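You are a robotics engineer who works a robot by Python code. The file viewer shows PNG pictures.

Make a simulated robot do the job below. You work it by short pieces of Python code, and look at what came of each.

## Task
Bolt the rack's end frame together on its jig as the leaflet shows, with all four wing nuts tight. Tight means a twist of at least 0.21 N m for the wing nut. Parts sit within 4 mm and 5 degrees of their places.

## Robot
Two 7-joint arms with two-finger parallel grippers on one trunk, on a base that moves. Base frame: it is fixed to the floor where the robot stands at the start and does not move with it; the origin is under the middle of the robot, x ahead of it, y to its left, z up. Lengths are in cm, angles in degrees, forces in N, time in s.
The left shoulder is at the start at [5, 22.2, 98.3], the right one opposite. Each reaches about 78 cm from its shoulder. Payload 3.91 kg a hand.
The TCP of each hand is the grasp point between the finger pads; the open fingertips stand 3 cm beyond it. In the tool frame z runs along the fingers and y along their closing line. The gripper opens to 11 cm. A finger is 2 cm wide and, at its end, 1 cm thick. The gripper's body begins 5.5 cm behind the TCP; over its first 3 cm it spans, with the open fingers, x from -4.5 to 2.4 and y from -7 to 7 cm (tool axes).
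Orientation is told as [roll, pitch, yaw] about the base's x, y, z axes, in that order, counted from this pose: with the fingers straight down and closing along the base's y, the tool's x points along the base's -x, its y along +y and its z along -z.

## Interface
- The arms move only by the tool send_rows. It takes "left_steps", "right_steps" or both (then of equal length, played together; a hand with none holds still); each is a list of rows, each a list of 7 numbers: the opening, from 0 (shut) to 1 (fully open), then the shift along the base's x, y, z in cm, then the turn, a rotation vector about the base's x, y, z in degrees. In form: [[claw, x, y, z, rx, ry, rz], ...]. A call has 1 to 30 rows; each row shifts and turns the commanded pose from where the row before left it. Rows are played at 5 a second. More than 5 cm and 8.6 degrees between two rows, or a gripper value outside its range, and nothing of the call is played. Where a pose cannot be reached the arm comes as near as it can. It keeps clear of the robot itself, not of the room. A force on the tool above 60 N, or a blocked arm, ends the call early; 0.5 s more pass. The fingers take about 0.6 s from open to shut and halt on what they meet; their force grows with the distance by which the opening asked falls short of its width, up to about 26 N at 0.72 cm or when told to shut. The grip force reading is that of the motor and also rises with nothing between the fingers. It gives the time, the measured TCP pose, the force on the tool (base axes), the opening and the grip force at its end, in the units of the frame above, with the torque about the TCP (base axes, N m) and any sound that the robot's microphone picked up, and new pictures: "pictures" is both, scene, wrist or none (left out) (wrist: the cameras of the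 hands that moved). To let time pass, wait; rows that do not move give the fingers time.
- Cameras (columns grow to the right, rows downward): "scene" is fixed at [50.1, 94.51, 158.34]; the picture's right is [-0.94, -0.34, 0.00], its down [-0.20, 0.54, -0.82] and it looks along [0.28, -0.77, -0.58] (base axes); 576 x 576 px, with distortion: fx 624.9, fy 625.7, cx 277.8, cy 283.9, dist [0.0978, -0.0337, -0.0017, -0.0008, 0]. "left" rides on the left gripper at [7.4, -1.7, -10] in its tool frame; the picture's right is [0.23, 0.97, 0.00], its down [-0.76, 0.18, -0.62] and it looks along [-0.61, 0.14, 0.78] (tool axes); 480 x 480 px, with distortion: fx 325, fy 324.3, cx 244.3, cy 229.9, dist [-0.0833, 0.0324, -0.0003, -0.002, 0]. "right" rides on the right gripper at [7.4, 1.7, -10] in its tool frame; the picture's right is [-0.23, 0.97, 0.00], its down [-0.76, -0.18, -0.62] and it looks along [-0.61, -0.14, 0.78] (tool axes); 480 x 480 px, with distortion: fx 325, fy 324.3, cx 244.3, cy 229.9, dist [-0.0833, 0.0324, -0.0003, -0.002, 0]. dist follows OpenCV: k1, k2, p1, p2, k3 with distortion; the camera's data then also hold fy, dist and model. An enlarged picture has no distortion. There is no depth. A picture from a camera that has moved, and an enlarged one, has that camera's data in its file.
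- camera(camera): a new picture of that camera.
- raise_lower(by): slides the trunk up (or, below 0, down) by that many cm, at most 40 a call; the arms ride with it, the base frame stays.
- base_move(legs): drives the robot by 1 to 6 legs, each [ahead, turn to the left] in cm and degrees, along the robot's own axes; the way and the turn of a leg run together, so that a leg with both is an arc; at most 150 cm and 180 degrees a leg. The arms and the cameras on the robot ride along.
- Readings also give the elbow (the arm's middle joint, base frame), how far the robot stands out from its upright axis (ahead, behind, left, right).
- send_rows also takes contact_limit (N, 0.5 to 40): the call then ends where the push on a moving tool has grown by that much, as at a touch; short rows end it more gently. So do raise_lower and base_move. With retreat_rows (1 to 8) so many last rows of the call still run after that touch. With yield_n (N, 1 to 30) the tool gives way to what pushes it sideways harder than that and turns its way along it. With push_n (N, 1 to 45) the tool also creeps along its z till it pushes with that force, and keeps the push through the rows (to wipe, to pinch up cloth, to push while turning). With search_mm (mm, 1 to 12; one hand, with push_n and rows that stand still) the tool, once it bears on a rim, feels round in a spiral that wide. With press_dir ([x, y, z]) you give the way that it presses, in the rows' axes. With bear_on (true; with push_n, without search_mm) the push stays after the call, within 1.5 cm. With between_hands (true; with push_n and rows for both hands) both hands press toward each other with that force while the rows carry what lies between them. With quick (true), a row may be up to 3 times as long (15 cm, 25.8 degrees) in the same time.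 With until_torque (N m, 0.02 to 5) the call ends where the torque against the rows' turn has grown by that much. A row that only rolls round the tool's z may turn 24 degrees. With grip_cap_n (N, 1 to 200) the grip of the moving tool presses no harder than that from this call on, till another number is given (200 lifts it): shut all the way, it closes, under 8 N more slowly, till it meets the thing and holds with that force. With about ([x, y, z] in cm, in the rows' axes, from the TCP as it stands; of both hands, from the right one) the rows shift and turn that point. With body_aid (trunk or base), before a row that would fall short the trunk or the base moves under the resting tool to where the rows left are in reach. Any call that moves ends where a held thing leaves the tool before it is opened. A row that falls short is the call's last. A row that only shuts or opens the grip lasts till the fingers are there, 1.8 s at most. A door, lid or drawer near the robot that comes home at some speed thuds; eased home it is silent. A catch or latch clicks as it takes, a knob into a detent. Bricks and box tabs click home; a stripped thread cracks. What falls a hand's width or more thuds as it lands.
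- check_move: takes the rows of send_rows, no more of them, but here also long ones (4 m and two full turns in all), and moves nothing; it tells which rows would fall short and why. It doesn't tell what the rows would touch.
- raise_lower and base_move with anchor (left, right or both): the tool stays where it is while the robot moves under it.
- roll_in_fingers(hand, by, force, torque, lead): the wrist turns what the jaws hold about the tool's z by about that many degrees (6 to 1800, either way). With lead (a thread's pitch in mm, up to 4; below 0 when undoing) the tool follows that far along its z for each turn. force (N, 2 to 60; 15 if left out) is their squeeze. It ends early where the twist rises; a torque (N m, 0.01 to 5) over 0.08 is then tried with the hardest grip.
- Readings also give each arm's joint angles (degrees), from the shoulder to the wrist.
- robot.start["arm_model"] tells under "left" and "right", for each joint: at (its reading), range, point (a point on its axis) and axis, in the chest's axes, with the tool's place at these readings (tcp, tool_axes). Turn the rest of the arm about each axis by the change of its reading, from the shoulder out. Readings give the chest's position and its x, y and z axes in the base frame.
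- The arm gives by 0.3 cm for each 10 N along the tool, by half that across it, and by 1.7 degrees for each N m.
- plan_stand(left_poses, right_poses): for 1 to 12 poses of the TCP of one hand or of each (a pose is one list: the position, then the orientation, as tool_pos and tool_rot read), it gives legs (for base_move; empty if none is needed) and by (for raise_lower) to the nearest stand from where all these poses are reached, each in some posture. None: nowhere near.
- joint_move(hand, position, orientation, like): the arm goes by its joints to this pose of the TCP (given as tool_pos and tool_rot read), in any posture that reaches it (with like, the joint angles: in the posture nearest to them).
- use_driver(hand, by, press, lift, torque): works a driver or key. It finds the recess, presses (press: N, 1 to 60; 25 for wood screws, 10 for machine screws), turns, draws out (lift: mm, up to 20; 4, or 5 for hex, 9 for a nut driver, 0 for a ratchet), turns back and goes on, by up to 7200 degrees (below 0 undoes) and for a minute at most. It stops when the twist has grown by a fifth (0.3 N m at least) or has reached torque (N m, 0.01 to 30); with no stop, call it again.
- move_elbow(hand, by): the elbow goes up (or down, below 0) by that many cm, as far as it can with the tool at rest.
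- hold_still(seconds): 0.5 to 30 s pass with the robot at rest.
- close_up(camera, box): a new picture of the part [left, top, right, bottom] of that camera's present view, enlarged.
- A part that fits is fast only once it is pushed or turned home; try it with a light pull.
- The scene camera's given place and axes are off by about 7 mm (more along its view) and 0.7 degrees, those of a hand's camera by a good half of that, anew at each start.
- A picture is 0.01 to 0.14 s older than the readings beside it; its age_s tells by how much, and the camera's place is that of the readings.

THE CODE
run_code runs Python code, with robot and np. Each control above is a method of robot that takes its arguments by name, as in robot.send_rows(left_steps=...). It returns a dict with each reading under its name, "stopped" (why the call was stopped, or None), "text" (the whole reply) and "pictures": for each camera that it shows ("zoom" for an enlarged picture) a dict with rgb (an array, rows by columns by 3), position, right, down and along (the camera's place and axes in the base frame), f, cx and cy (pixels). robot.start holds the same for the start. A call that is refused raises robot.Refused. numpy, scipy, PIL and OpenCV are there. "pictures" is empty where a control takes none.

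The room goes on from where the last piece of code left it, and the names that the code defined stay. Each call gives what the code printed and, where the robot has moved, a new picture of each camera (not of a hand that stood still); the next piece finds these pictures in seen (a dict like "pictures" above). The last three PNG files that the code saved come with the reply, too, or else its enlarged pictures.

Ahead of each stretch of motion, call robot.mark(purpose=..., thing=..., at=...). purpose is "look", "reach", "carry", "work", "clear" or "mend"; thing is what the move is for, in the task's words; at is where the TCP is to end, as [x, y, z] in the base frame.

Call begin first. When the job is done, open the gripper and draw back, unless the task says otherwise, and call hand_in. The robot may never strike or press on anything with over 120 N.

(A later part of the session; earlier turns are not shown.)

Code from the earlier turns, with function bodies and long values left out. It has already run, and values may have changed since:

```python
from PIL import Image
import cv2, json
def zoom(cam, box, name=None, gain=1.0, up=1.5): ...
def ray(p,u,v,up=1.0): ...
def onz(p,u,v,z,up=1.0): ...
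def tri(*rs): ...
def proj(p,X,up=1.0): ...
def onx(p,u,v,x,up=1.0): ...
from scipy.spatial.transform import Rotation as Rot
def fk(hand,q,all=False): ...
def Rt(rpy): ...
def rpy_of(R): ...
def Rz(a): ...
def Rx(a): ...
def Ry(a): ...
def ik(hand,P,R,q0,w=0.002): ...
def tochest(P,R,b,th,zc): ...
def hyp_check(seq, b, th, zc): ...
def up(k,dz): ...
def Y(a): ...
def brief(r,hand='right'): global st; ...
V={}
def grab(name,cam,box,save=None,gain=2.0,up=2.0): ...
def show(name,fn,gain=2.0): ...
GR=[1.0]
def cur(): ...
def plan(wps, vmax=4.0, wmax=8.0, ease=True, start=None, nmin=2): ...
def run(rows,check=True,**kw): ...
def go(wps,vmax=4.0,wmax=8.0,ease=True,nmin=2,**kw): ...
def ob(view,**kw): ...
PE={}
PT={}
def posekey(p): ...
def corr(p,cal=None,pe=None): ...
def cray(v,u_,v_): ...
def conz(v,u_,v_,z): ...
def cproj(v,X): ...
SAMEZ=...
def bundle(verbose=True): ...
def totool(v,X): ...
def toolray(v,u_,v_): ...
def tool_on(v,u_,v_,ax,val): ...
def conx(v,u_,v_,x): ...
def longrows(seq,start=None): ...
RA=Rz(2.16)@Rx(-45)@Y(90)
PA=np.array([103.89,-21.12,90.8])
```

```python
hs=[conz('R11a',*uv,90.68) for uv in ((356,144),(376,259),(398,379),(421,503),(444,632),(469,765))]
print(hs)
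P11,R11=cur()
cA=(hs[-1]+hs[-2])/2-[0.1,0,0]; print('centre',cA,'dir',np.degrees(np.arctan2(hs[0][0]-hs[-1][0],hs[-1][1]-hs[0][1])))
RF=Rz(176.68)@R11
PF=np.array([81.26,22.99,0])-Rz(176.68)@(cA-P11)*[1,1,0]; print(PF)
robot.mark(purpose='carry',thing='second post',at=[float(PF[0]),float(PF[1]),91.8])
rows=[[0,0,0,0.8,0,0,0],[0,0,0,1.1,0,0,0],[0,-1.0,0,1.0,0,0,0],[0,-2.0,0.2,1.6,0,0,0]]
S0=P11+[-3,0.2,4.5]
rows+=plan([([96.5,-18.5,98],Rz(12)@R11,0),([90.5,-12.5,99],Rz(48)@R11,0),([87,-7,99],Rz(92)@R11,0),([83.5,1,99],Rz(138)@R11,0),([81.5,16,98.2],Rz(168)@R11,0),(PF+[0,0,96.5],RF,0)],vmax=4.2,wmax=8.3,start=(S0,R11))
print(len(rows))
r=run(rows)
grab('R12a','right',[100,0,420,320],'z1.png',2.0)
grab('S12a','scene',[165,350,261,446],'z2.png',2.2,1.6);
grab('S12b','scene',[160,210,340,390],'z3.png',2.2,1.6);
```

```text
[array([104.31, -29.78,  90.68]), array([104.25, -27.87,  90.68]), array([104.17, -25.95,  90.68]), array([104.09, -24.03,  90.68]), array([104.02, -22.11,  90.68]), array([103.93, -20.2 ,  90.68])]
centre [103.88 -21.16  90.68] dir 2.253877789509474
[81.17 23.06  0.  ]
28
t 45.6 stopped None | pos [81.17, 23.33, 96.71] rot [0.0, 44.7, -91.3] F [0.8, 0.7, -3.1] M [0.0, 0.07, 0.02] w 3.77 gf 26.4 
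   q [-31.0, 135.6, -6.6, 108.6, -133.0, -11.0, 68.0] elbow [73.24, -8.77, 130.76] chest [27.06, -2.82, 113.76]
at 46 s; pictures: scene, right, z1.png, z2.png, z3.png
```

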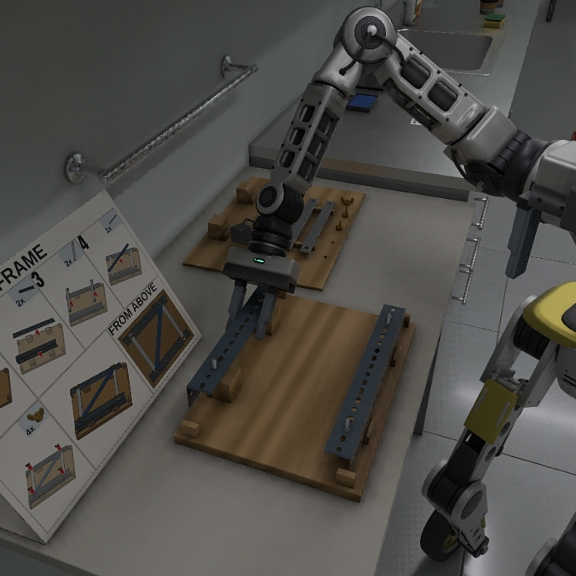

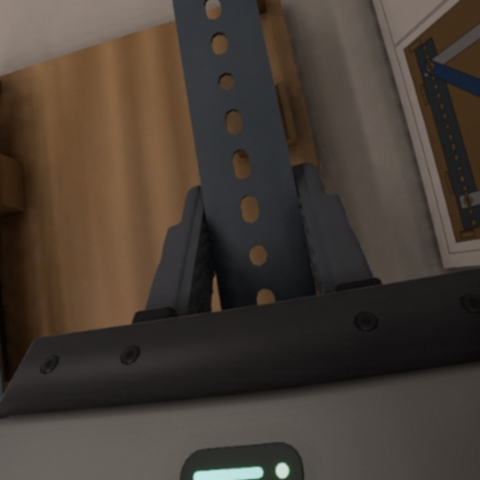

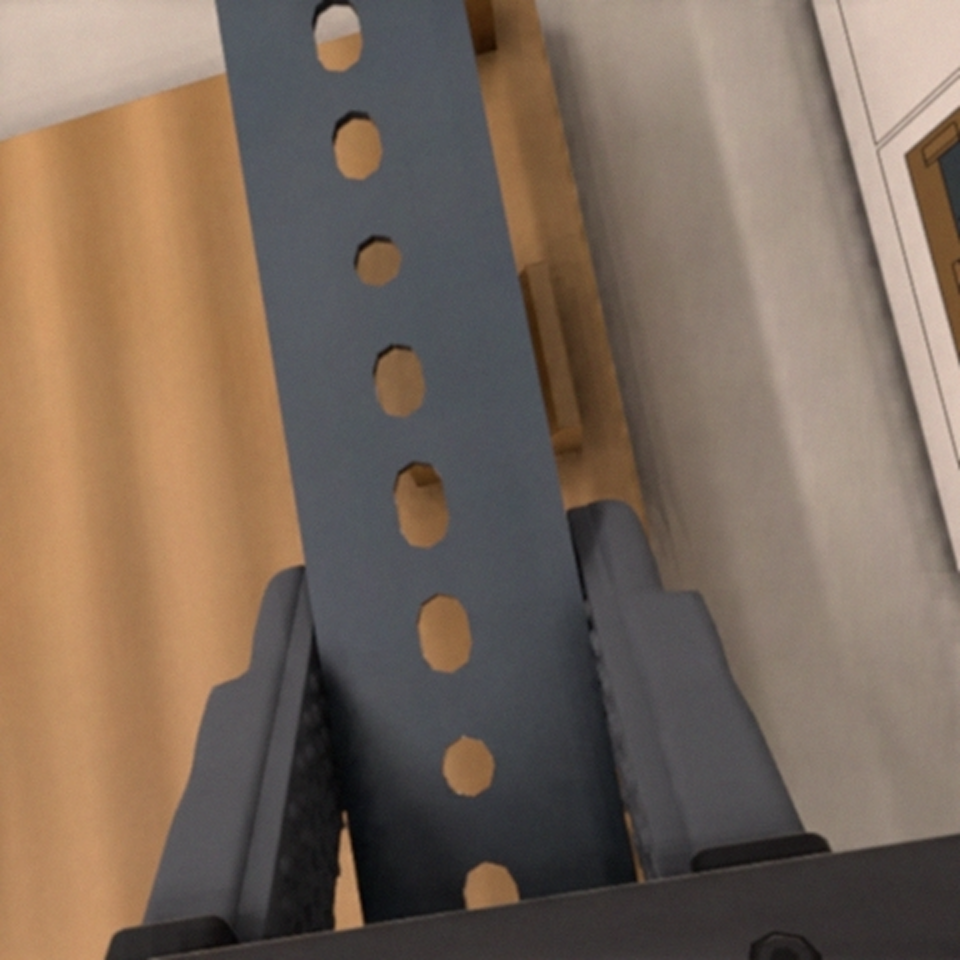

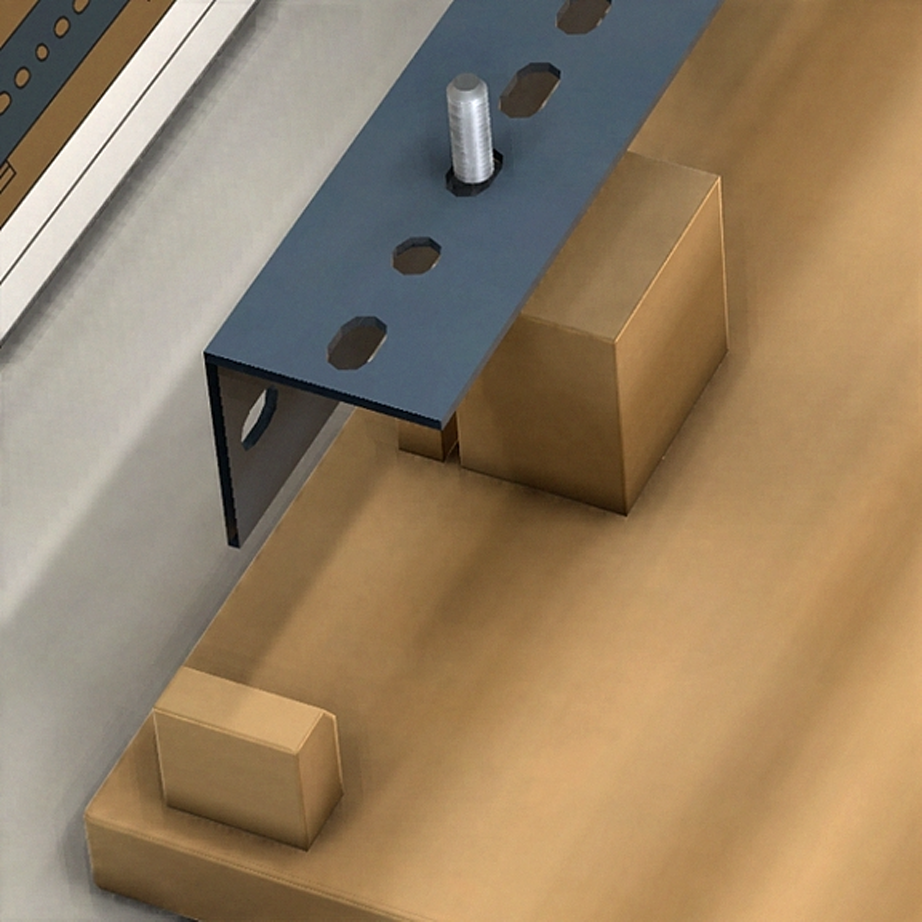

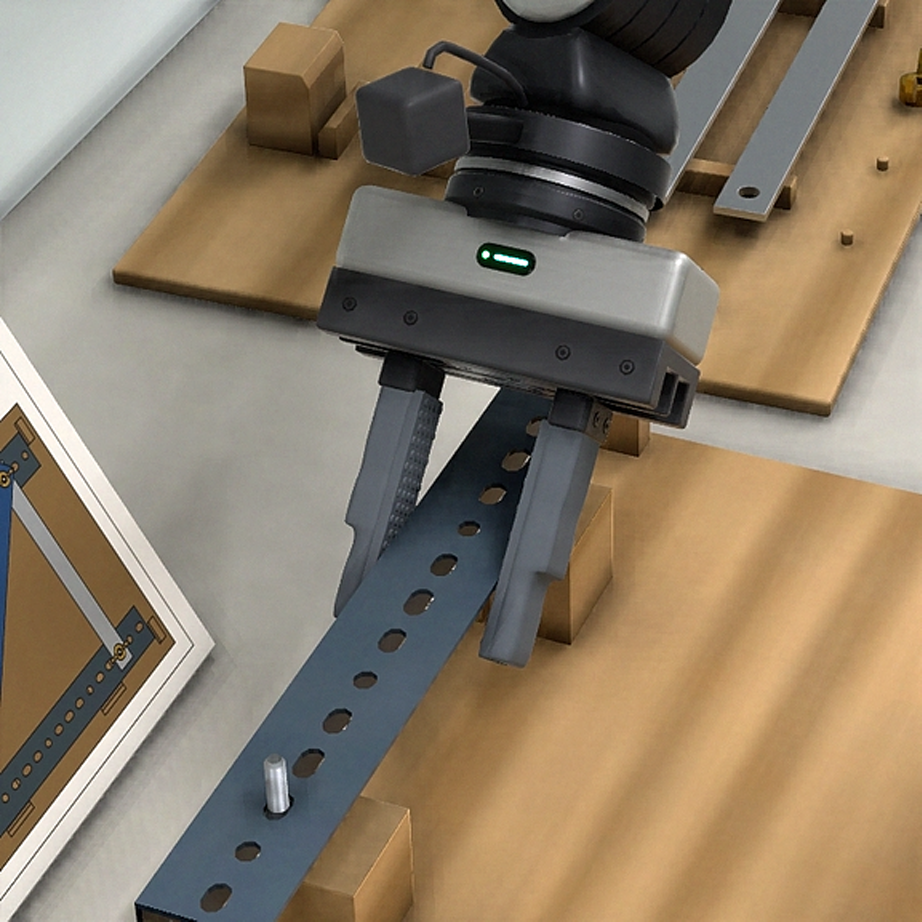

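```python
H=[]
for a,b in (((469,528),(468,766)),((443,565),(444,633)),((419,602),(421,505)),((392,641),(399,381)),((365,680),(378,261)),((337,721),(357,146)),((308,764),(337,37))):
    X,e=tri(cray('S12b',*a),cray('R12a',*b));H.append(X);print(X,round(e[0],3))
H=np.array(H);d=(H[-1]-H[0])/6;print('pitch',d,np.degrees(np.arctan2(d[0],d[1])))
zt=H[-1,2]+d[2]*3.5
print('end corner',conz('S12a',205,352,zt),'edge',conz('S12a',441,421,zt),'web foot',conz('S12a',229,545,zt-4),conz('S12a',239,547,zt-4))
print('block foot',conz('S12a',460,466,87.5),conz('S12a',626,515,87.5),'fence',conz('S12a',444,461,87.5),'stop inner',conz('S12a',343,793,87.5),'bFHa',conz('S12a',615,341,91.48),'jFH',conz('S12a',85,817,87.5))
P,R=cur();print('kin centre',P+R@R11.T@(cA-P11),Rot.from_matrix(RF@R.T).as_rotvec(degrees=True))
```

```text
[80.94 22.28 96.68] 0.044
[81.   24.18 96.63] 0.07
[81.02 26.06 96.62] 0.051
[81.08 27.98 96.59] 0.062
[81.12 29.88 96.59] 0.058
[81.17 31.78 96.58] 0.063
[81.21 33.69 96.53] 0.073
pitch [ 0.05  1.9  -0.02] 1.3687306702171251
end corner [83.43 40.25 96.44] edge [79.65 40.33 96.44] web foot [83.43 40.25 92.44] [83.28 40.23 92.44]
block foot [83.21 33.4  87.5 ] [80.26 33.46 87.5 ] fence [83.5  33.39 87.5 ] stop inner [82.  40.2 87.5] bFHa [80.2  33.54 91.48] jFH [85.47 41.96 87.5 ]
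kin centre [81.26 23.26 96.58] [ 0.09 -0.36  0.03]
at 46 s; pictures: none, as the robot has not moved
```

```python
Jc=np.array([71.15,23.19,0]);Jy=-1.16
def J(X): return Rz(-Jy)@(np.array(X)-Jc)
print('scene holes',[J(conz('S12b',*a,96.62)) for a in ((469,528),(443,565),(308,764))])
print('scene slot',J(conz('S12a',460,466,87.5)),J(conz('S12a',444,461,87.5)),'fence out',J(conz('S12a',399,450,87.5)),'stop',J(conz('S12a',343,793,87.5)),'end',J(conz('S12a',205,352,96.46)),J(conz('S12a',229,545,92.46)))
print('hand holes',[J(conz('R12a',*a,96.62)) for a in ((468,766),(444,633),(337,37))])
print('hand fence out foot',J(conz('R12a',582,451,87.5)),'stop foot',J(conz('R12a',497,51,87.5)),'board edge',J(conz('R12a',537,0,87.5)),J(conz('R12a',640,490,87.5)),J(conz('R12a',0,139,87.5)),J(conz('R12a',222,74,87.5)))
```

```text
scene holes [array([ 9.87, -0.75, 96.62]), array([ 9.89,  1.21, 96.62]), array([ 9.87, 10.8 , 96.62])]
scene slot [11.85 10.45 87.5 ] [12.14 10.44 87.5 ] fence out [12.93 10.49 87.5 ] stop [10.5  17.22 87.5 ] end [11.93 17.32 96.46] [11.93 17.31 92.46]
hand holes [array([ 9.76, -0.73, 96.62]), array([ 9.76,  1.16, 96.62]), array([ 9.79, 10.58, 96.62])]
hand fence out foot [12.78  6.58 87.5 ] stop foot [12.73 17.38 87.5 ] board edge [13.97 18.44 87.5 ] [13.91  5.33 87.5 ] [-0.98 19.08 87.5 ] [ 5.55 19.02 87.5 ]
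at 46 s; pictures: none, as the robot has not moved
```

```python
P,R=cur();Rn=Rot.from_rotvec([0.4,-0.3,0],degrees=True).as_matrix()@R
T=np.array([P[0]+0.17,P[1]-0.2,0])
r=go([(T+[0,0,95.7],Rn,0),(T+[0,0,92.6],Rn,0),(T+[0,0,91.45],Rn,0)],vmax=0.5,contact_limit=8)
grab('R13a','right',[100,0,420,320],'z1.png',2.0)
grab('S13a','scene',[165,350,261,446],'z2.png',2.2,1.6);
```

```text
t 48.5 stopped None | pos [81.2, 23.08, 91.75] rot [0.6, 45.5, -90.7] F [-0.8, 0.7, 3.0] M [0.12, 0.14, -0.03] w 3.77 gf 26.1 
   q [-40.7, 125.1, 2.1, 106.6, -134.4, -4.9, 59.7] elbow [76.12, -10.36, 125.7] chest [26.98, -2.85, 113.77]
at 48 s; pictures: scene, right, z1.png, z2.png
```

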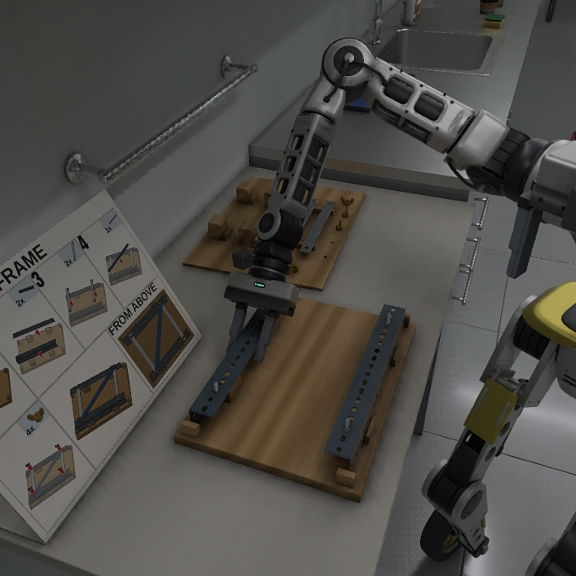

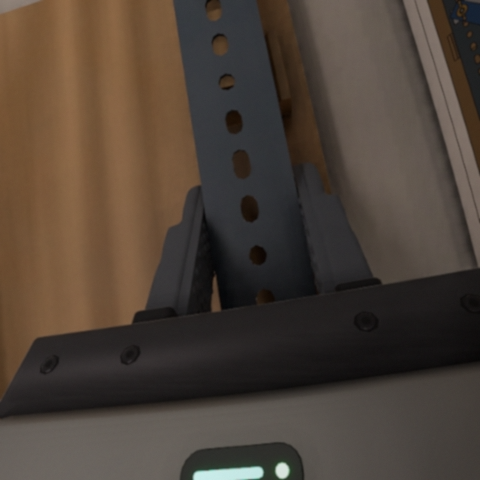

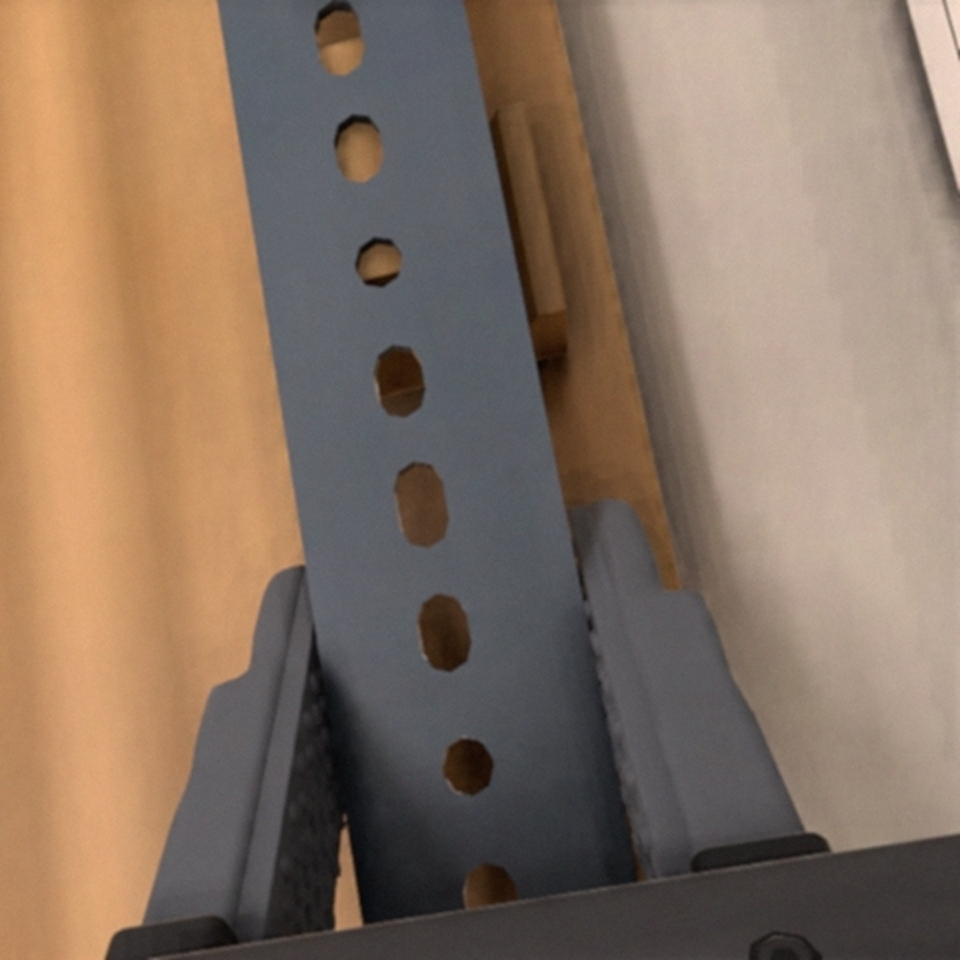

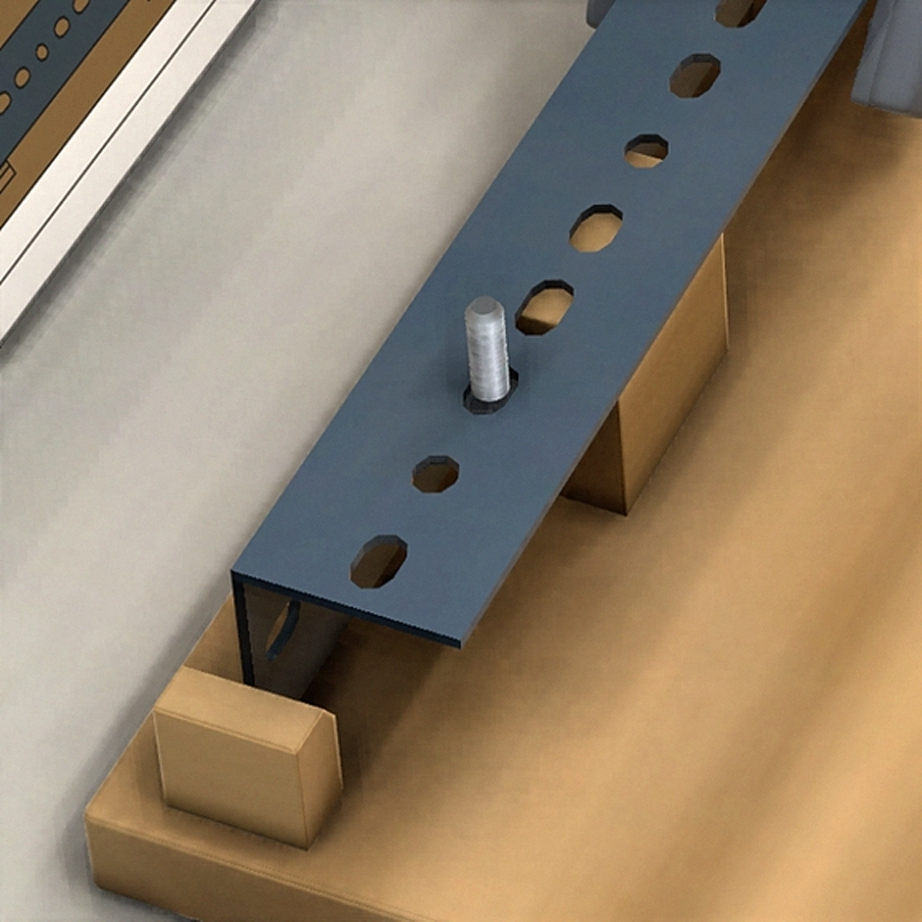

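```python
bundle(False)
def barinfo(a,b):
    c=(PT[a]+PT[b])/2;d=PT[b]-PT[a];return c,np.degrees(np.arctan2(d[0],-d[1])),np.linalg.norm(d)
print(barinfo('g21','g22'),barinfo('g11','g12'),barinfo('u1','u2'))
cg,ag,_=barinfo('g21','g22')
P,R=cur()
robot.mark(purpose='clear',thing='second post',at=[81.2,21,96.5])
GR[0]=0.53
rows=[[0.45,0,0,0,0,0,0],[0.53,0,0,0.3,0,0,0]]+plan([(P+[0,-1.5,4.8],R,0.55)],vmax=2.4,ease=False,start=(P+[0,0,0.3],R))
r=run(rows)
grab('R14a','right',[100,0,420,320]);
robot.mark(purpose='reach',thing='first cross bar',at=[float(cg[0]),float(cg[1]),90.2])
r=go([([81.6,12,100],Rx(30)@Y(-90),0.5),([82.6,-9,99],Rx(6)@Y(-88.5),0.36),([cg[0],cg[1]+1.5,94.5],Y(-90+ag),0.29),([cg[0],cg[1],92.2],Y(-90+ag),0.28)],vmax=4,wmax=7)
grab('R15a','right',[110,0,420,310],'z1.png',1.8)
grab('S15a','scene',[250,190,346,286],'z2.png',2.2,1.6);
```

```text
scene [ 0.33 -0.47  0.01 -0.39 -0.17  0.1 ] +- [0.16 0.16 0.18 0.05 0.07 0.07]
left [-0.31 -0.07  0.34 -0.18 -0.31  0.27] +- [0.1  0.13 0.12 0.13 0.11 0.08]
right [-0.46 -0.31 -0.46  0.3   0.03  0.53] +- [0.05 0.06 0.12 0.08 0.08 0.07]
  big zT trNH [-4.5  -0.04]
  big R1a Bc2 [-2.71 -5.3 ]
rms 0.8848267180669781
(array([ 83.17, -21.92,  88.24]), np.float64(2.1089277809755713), np.float64(20.01169749890829)) (array([ 87.36, -21.76,  88.23]), np.float64(2.190393204471416), np.float64(19.99659629915358)) (array([ 91.56, -21.6 ,  88.23]), np.float64(2.162944884742169), np.float64(31.83231988761623))
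t 50.4 stopped None | pos [81.22, 21.53, 96.09] rot [0.7, 45.1, -90.8] F [0.9, -0.3, -0.6] M [-0.02, -0.02, 0.01] w 6.09 gf 0.1 
   q [-28.3, 133.1, -10.0, 110.4, -131.8, -11.1, 63.3] elbow [73.73, -10.32, 130.55] chest [27.03, -2.84, 113.76]
CHECK: right hand would fall short: row 4, 5, 6, 7, 8, 9 (row 4: joint 2, 5 at its end (1 is at the shoulder); short by 1.2 cm and 2.0 degrees; another posture of the arm reaches the last pose; with body_aid the robot looks for a place from which the rows are in reach)
at 50 s; pictures: scene, right, z1.png, z2.png
```

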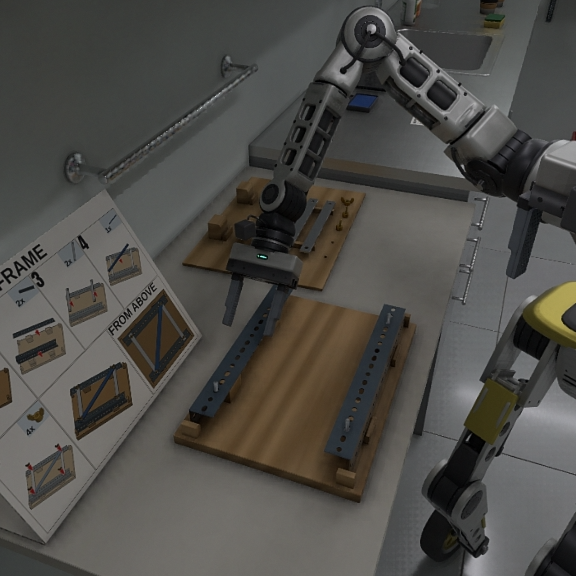

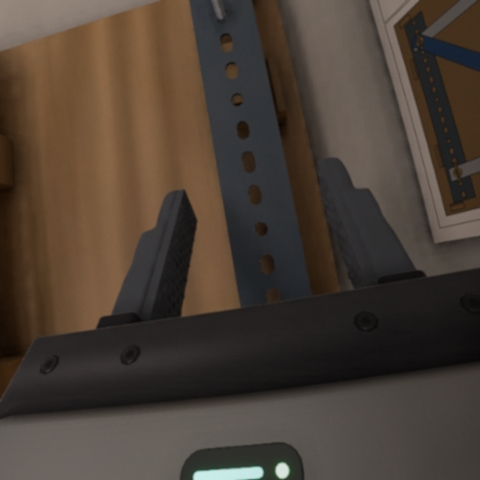

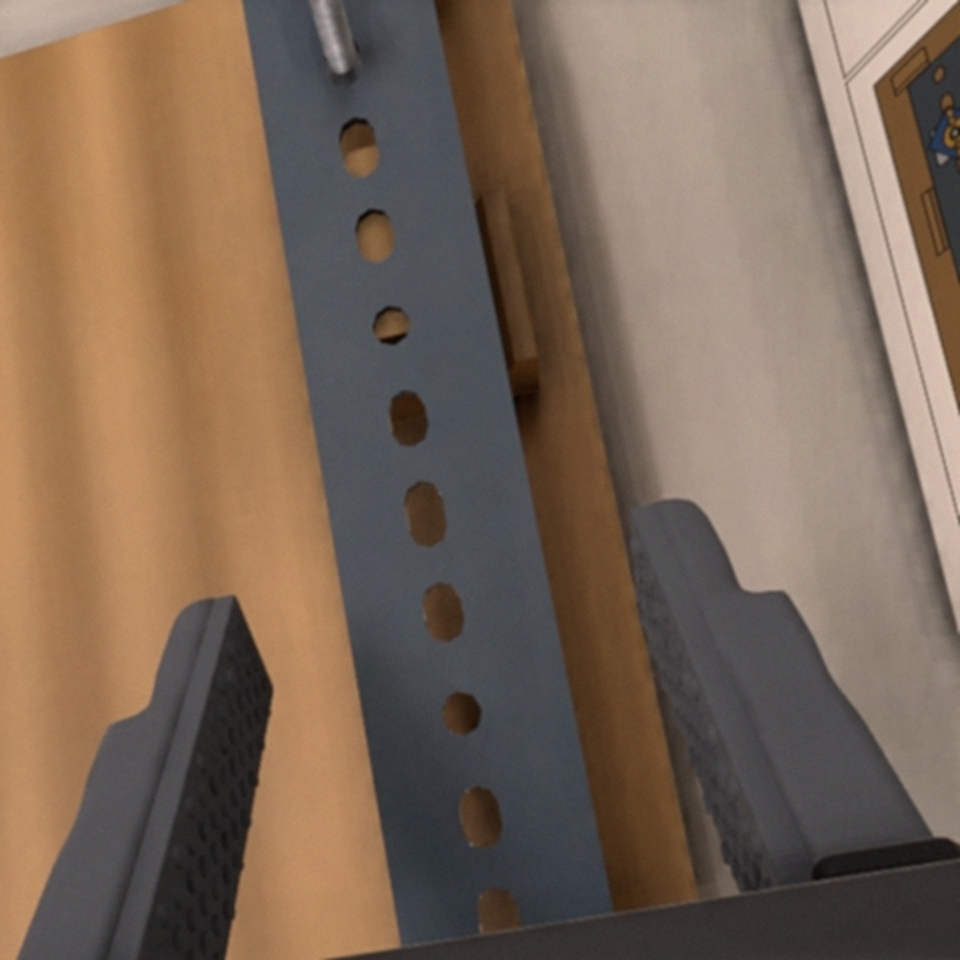

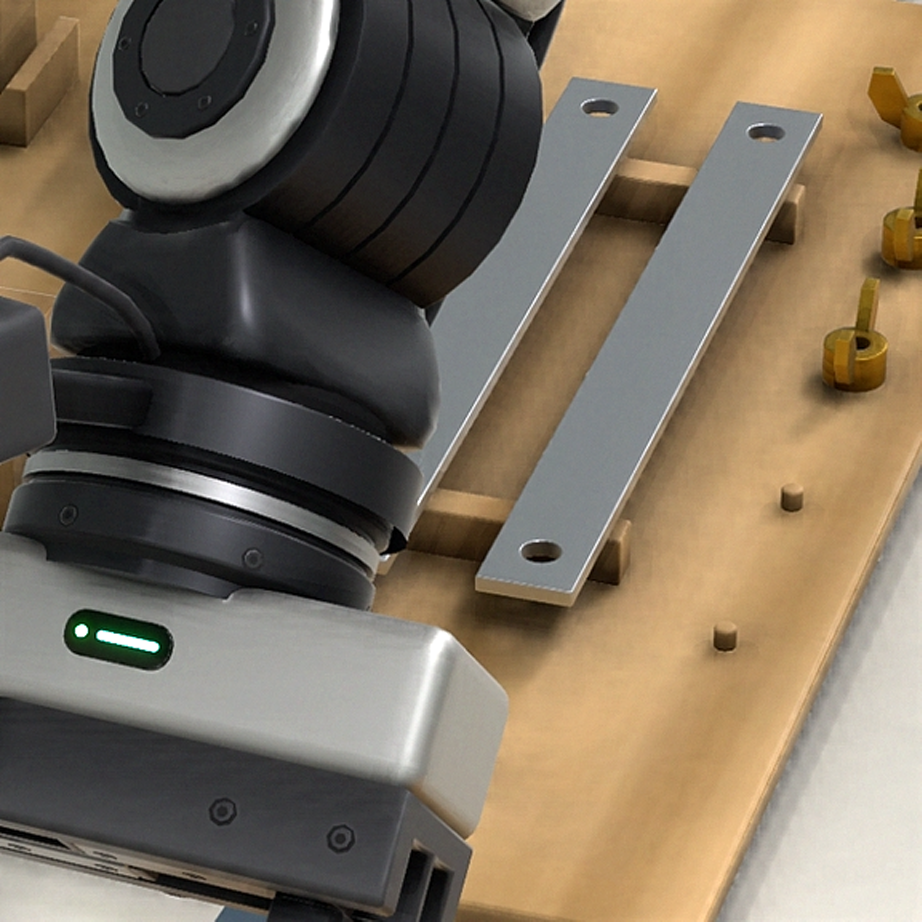

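```python
def chk(rows):
    t=robot.check_move(right_steps=rows)['text'];return t[:170]
tail=[([82.6,-9,99],Rx(3)@Y(-88.5),0.36),([cg[0],cg[1]+1.5,94.5],Y(-90+ag),0.29),([cg[0],cg[1],92.2],Y(-90+ag),0.28)]
cands={}
for a in (8,14,20):
  for (y1,b1) in ((18,42),(15,38),(18,36)):
    w=[([81.5,y1,99],Ry(-a)@Rx(b1)@Y(-90),0.5),([82,6,100.5],Ry(-a*0.8)@Rx(18)@Y(-89),0.42)]+tail
    rows=plan(w,4,7);cands[(a,y1,b1)]=rows;print(a,y1,b1,len(rows),chk(rows))
```

```text
8 18 42 15 right hand would fall short: row 4, 5, 6, 7, 8, 9, 10 (row 4: joint 2, 5 at its end (1 is at the shoulder); short by 1.1 cm and 2.0 degrees; another posture of the arm re
8 15 38 15 right hand would fall short: row 4, 5, 6, 7, 8, 9, 10 (row 4: joint 2, 5 at its end (1 is at the shoulder); short by 0.4 cm and 1.0 degrees; another posture of the arm re
8 18 36 15 right hand would fall short: row 4, 5, 6, 7, 8, 9, 10 (row 4: joint 2, 5 at its end (1 is at the shoulder); short by 2.1 cm and 4.0 degrees; another posture of the arm re
14 18 42 15 right hand would fall short: row 5, 6, 7, 8, 9, 10 (row 5: joint 2, 5 at its end (1 is at the shoulder); short by 2.4 cm and 5.0 degrees; another posture of the arm reach
14 15 38 15 right hand would fall short: row 5, 6, 7, 8, 9, 10 (row 5: joint 2, 5 at its end (1 is at the shoulder); short by 2.6 cm and 6.0 degrees; another posture of the arm reach
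14 18 36 15 right hand would fall short: row 4, 5, 6, 7, 8, 9, 10 (row 4: joint 2, 5 at its end (1 is at the shoulder); short by 0.6 cm and 2.0 degrees; another posture of the arm re
20 18 42 16 every row is in reach
20 15 38 16 every row is in reach
20 18 36 16 every row is in reach
at 50 s; pictures: scene
```

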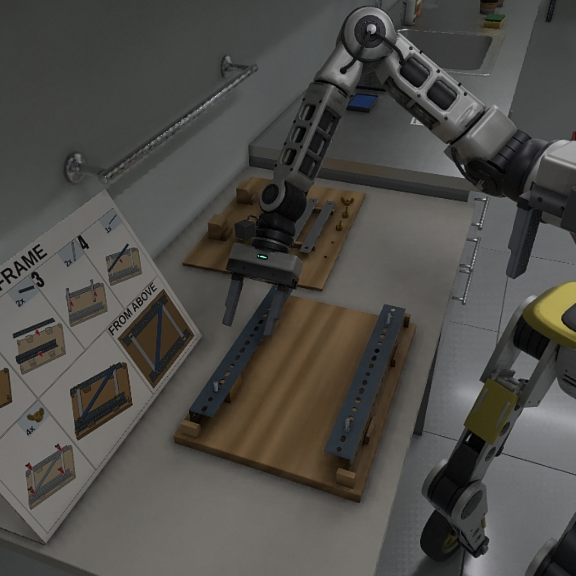

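```python
r=run(cands[(20,18,42)])
grab('R15a','right',[110,0,420,310],'z1.png',1.8)
grab('S15a','scene',[250,190,346,286],'z2.png',2.2,1.6);
grab('S15b','scene',[175,285,425,535],'z3.png',2.2,1.7);
```

```text
t 55.5 stopped None | pos [83.12, -22.02, 92.19] rot [0.0, 0.1, -88.0] F [0.3, -0.4, 0.6] M [-0.02, 0.02, -0.01] w 3.08 gf 0.1 
   q [37.7, 134.7, -83.9, 110.5, -62.1, 48.9, -64.4] elbow [62.85, -30.92, 129.24] chest [27.03, -2.86, 113.75]
at 56 s; pictures: scene, right, z1.png, z2.png, z3.png
```

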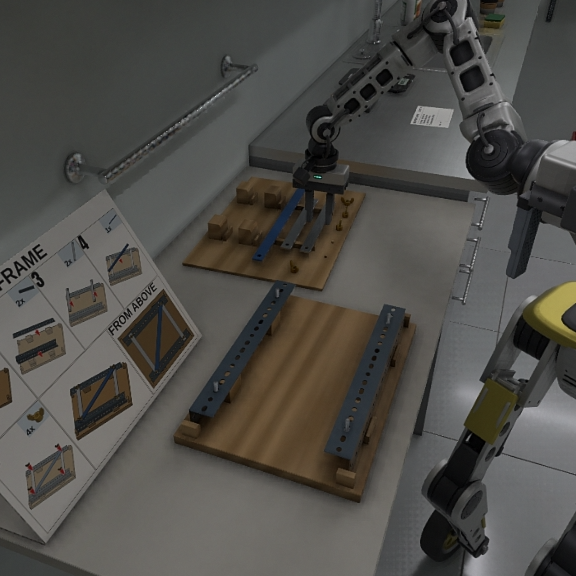

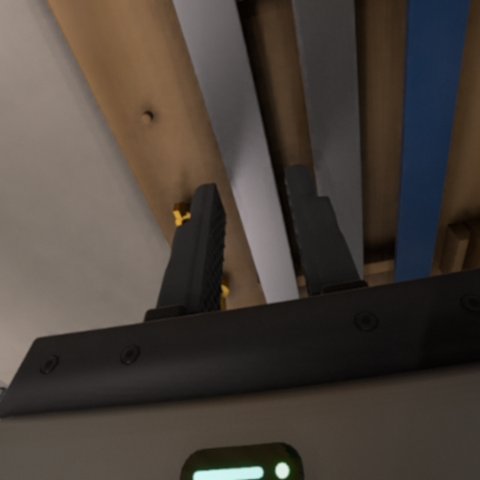

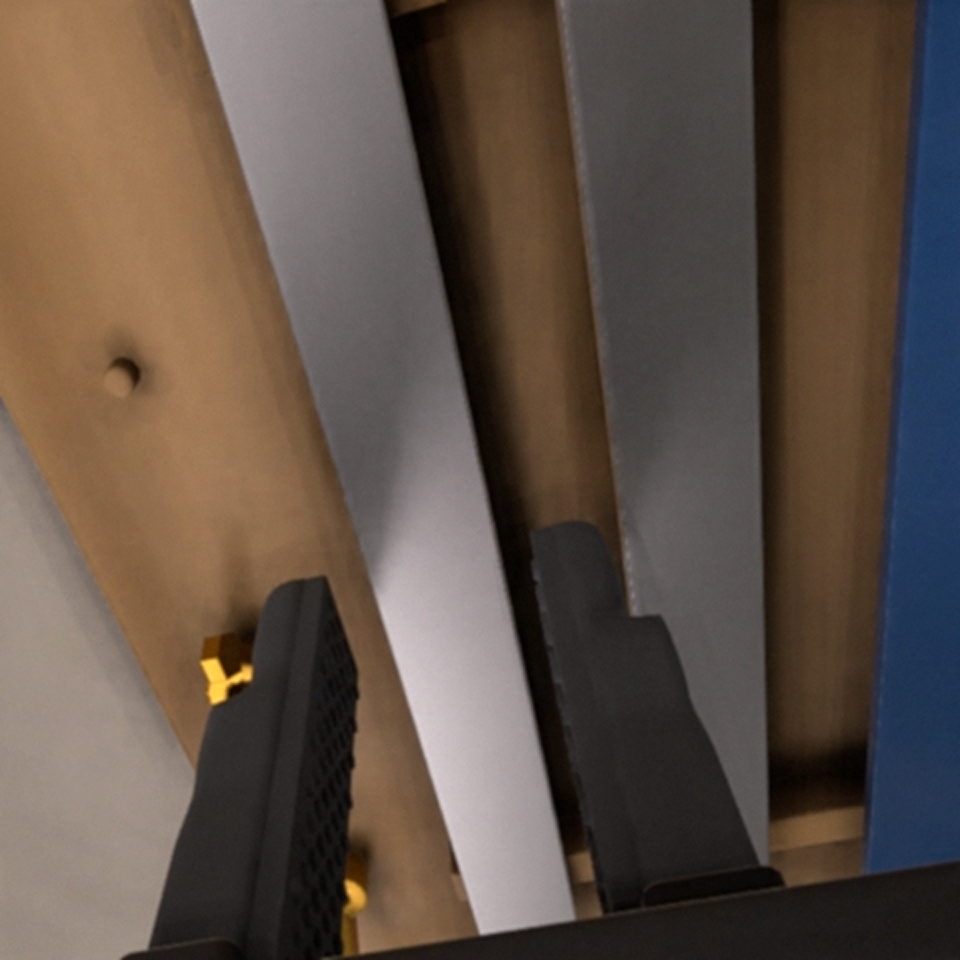

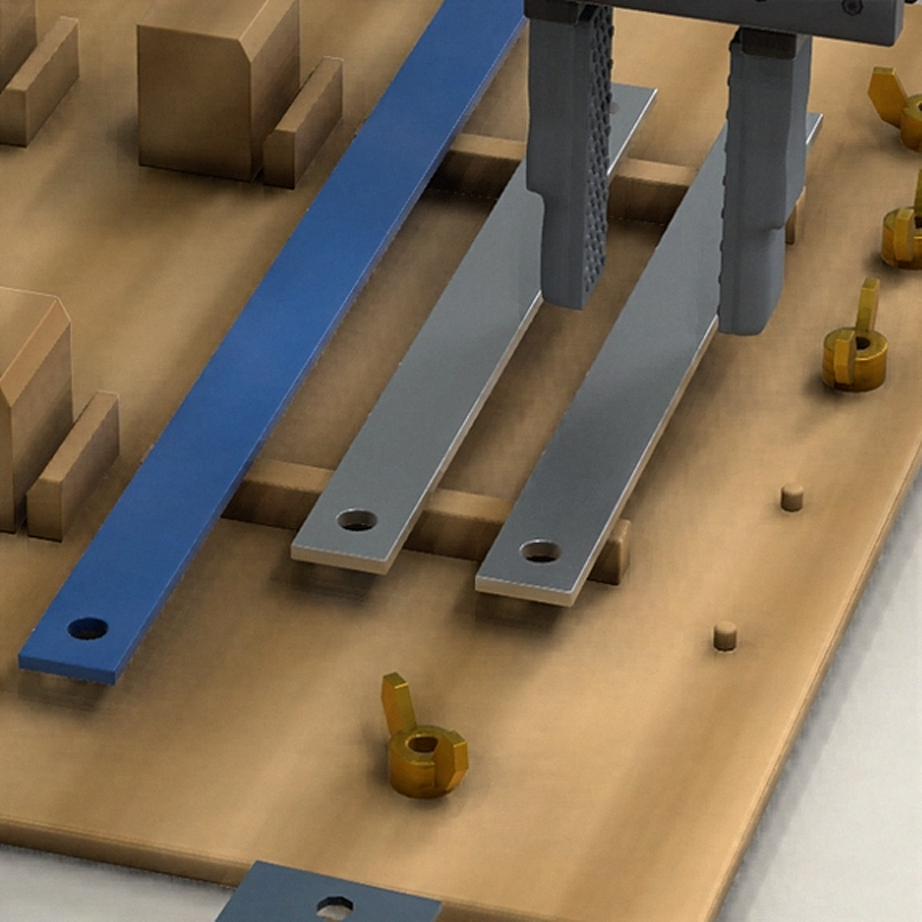

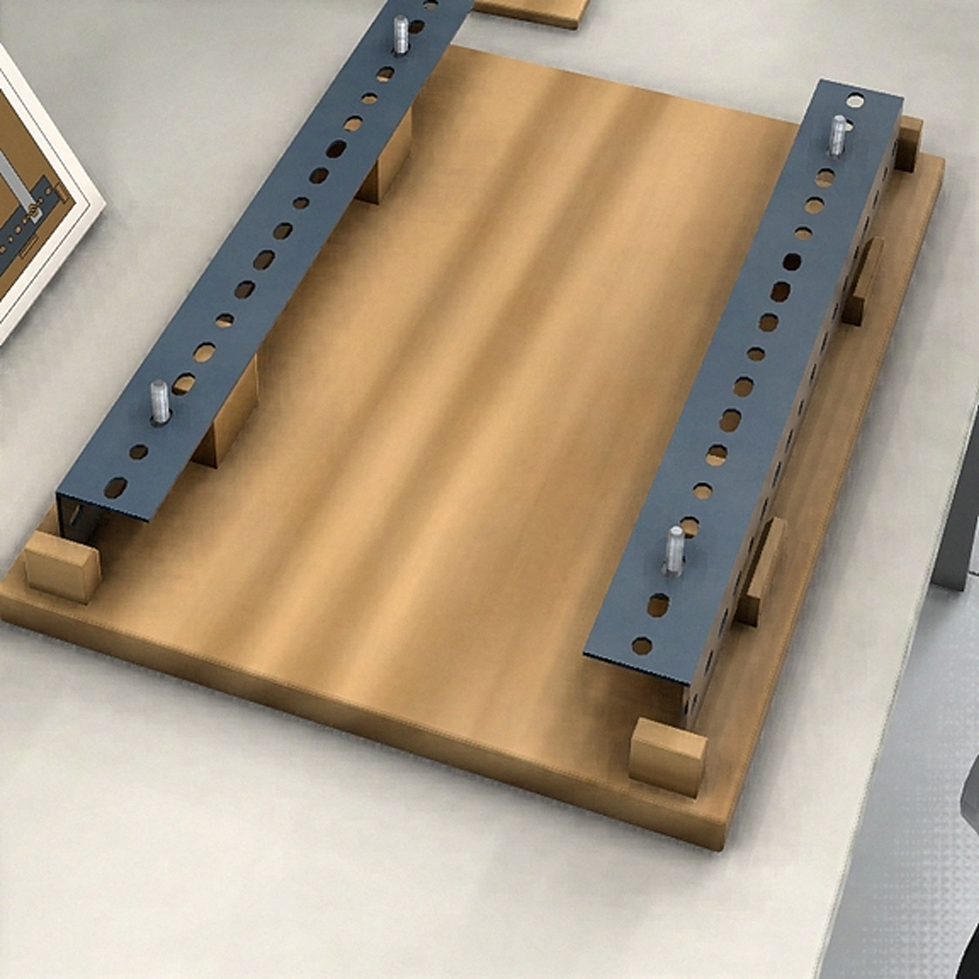

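```python
SB={'NH':[300,378,396,474],'FH':[168,340,264,436],'FL':[232,250,328,346],'NL':[342,270,438,366]}
ims=[]
for k,bx in SB.items():
    p=grab('St'+k,'scene',bx,None,2.2,1.0)
def crop(v,X,half=60,sc=4,gain=2.2,marks=()):
    p=V[v];c=proj(corr(p),X)[0];u0,v0=int(round(c[0]))-half,int(round(c[1]))-half
    im=np.clip(p['rgb'].astype(float)*gain,0,255).astype(np.uint8);im=cv2.copyMakeBorder(im,300,300,300,300,cv2.BORDER_CONSTANT)
    im=im[v0+300:v0+300+2*half,u0+300:u0+300+2*half];im=cv2.resize(im,None,fx=sc,fy=sc,interpolation=cv2.INTER_CUBIC)
    for M,col in marks:
        uv=(proj(corr(p),M)-[u0,v0]+0.5)*sc-0.5
        if len(uv)>1: cv2.polylines(im,[np.round(uv*16).astype(np.int32)],True,col,1,cv2.LINE_AA,4)
        else: cv2.drawMarker(im,tuple(np.round(uv[0]).astype(int).tolist()),col,cv2.MARKER_CROSS,9,1)
    return im,(u0,v0,sc)
def circ(C,r,n=40,R=np.eye(3)):
    a=np.linspace(0,2*np.pi,n,endpoint=False);return np.array(C)+np.stack([r*np.cos(a),r*np.sin(a),0*a],1)@R.T
ZF=91.75
STUD={k:Jc+Rz(Jy)@np.array([sx*10,sy*12.38,0])+[0,0,ZF] for k,(sx,sy) in {'NH':(-1,1),'FH':(1,1),'FL':(1,-1),'NL':(-1,-1)}.items()}
def studsheet(fn,pref='St',h=1.8):
    ims=[]
    for k in ('FH','NH','FL','NL'):
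        S_=STUD[k];ey=Rz(Jy)@np.array([0,1.905,0])
        im,o=crop(pref+k,S_+[0,0,0.5],marks=[(circ(S_,0.3),(255,0,0)),(circ(S_+[0,0,h],0.2),(255,0,0)),(S_+ey,(0,255,0)),(S_-ey,(0,255,0))]);ims.append(im)
    Image.fromarray(np.vstack([np.hstack(ims[:2]),np.hstack(ims[2:])])).save(fn)
studsheet('z1.png');print(STUD)
```

```text
{'NH': array([61.4 , 35.77, 91.75]), 'FH': array([81.4 , 35.37, 91.75]), 'FL': array([80.9 , 10.61, 91.75]), 'NL': array([60.9 , 11.01, 91.75])}
at 56 s; pictures: z1.png
```

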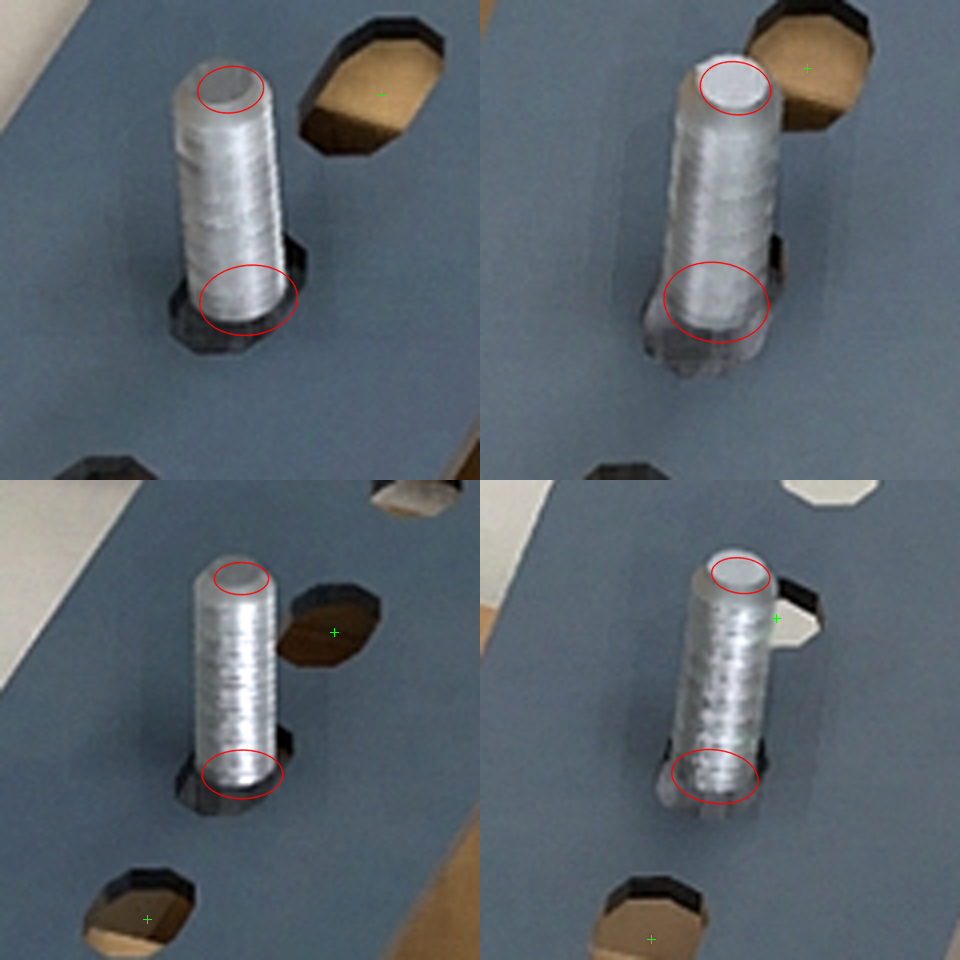

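```python
def croppick(v,X,u_,v_,half=60,sc=4):
    c=proj(corr(V[v]),X)[0];u0,v0=int(round(c[0]))-half,int(round(c[1]))-half
    return ray(corr(V[v]),(u_+0.5)/sc-0.5+u0,(v_+0.5)/sc-0.5+v0)
def rz(r_,z): o,d=r_;return o+d*(z-o[2])/d[2]
TIPRAY={k:croppick('St'+k,STUD[k]+[0,0,0.5],*uv) for k,uv in {'FH':(224,84),'NH':(252,83),'FL':(237,96),'NL':(258,90)}.items()}
TIP={k:rz(r_,93.58) for k,r_ in TIPRAY.items()}
for k in TIP: print(k,TIP[k],J(TIP[k]))
print('bar edges',[conz('R15a',*uv,88.23) for uv in ((192,0),(385,0),(480,933),(575,920))])
r=go([([cg[0],cg[1],90.3],Y(-90+ag),0.27)],vmax=1.0,ease=False,check=False)
r=run([[0.17,0,0,0,0,0,0],[0,0,0,0,0,0,0],[0,0,0,0,0,0,0]],check=False)
grab('R16a','right',[110,0,420,310],'z1.png',1.8)
grab('S16a','scene',[250,190,346,286],'z2.png',2.2,1.6);
```

```text
FH [81.44 35.36 93.58] [10.04 12.38 93.58]
NH [61.42 35.77 93.58] [-9.98 12.38 93.58]
FL [80.92 10.63 93.58] [ 10.02 -12.36  93.58]
NL [60.92 11.   93.58] [ -9.98 -12.39  93.58]
bar edges [array([ 81.8 , -13.74,  88.23]), array([ 84.02, -14.2 ,  88.23]), array([ 82.42, -31.17,  88.23]), array([ 84.57, -31.16,  88.23])]
t 56.6 stopped None | pos [83.32, -21.79, 90.35] rot [-0.1, 0.1, -87.9] F [-0.3, 0.7, -0.6] M [-0.01, 0.02, 0.02] w 3.0 gf 0.1 
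   q [37.2, 132.3, -85.8, 109.8, -63.3, 46.3, -63.7] elbow [63.63, -30.61, 128.61] chest [27.04, -2.85, 113.75]
t 58.3 stopped None | pos [83.3, -21.8, 90.38] rot [0.0, 0.1, -87.9] F [-0.9, 0.3, 2.0] M [0.01, -0.06, 0.01] w 2.14 gf 25.1 
   q [37.3, 132.4, -85.8, 109.9, -63.4, 46.2, -63.6] elbow [63.63, -30.61, 128.61] chest [27.02, -2.85, 113.75]
at 58 s; pictures: scene, right, z1.png, z2.png
```

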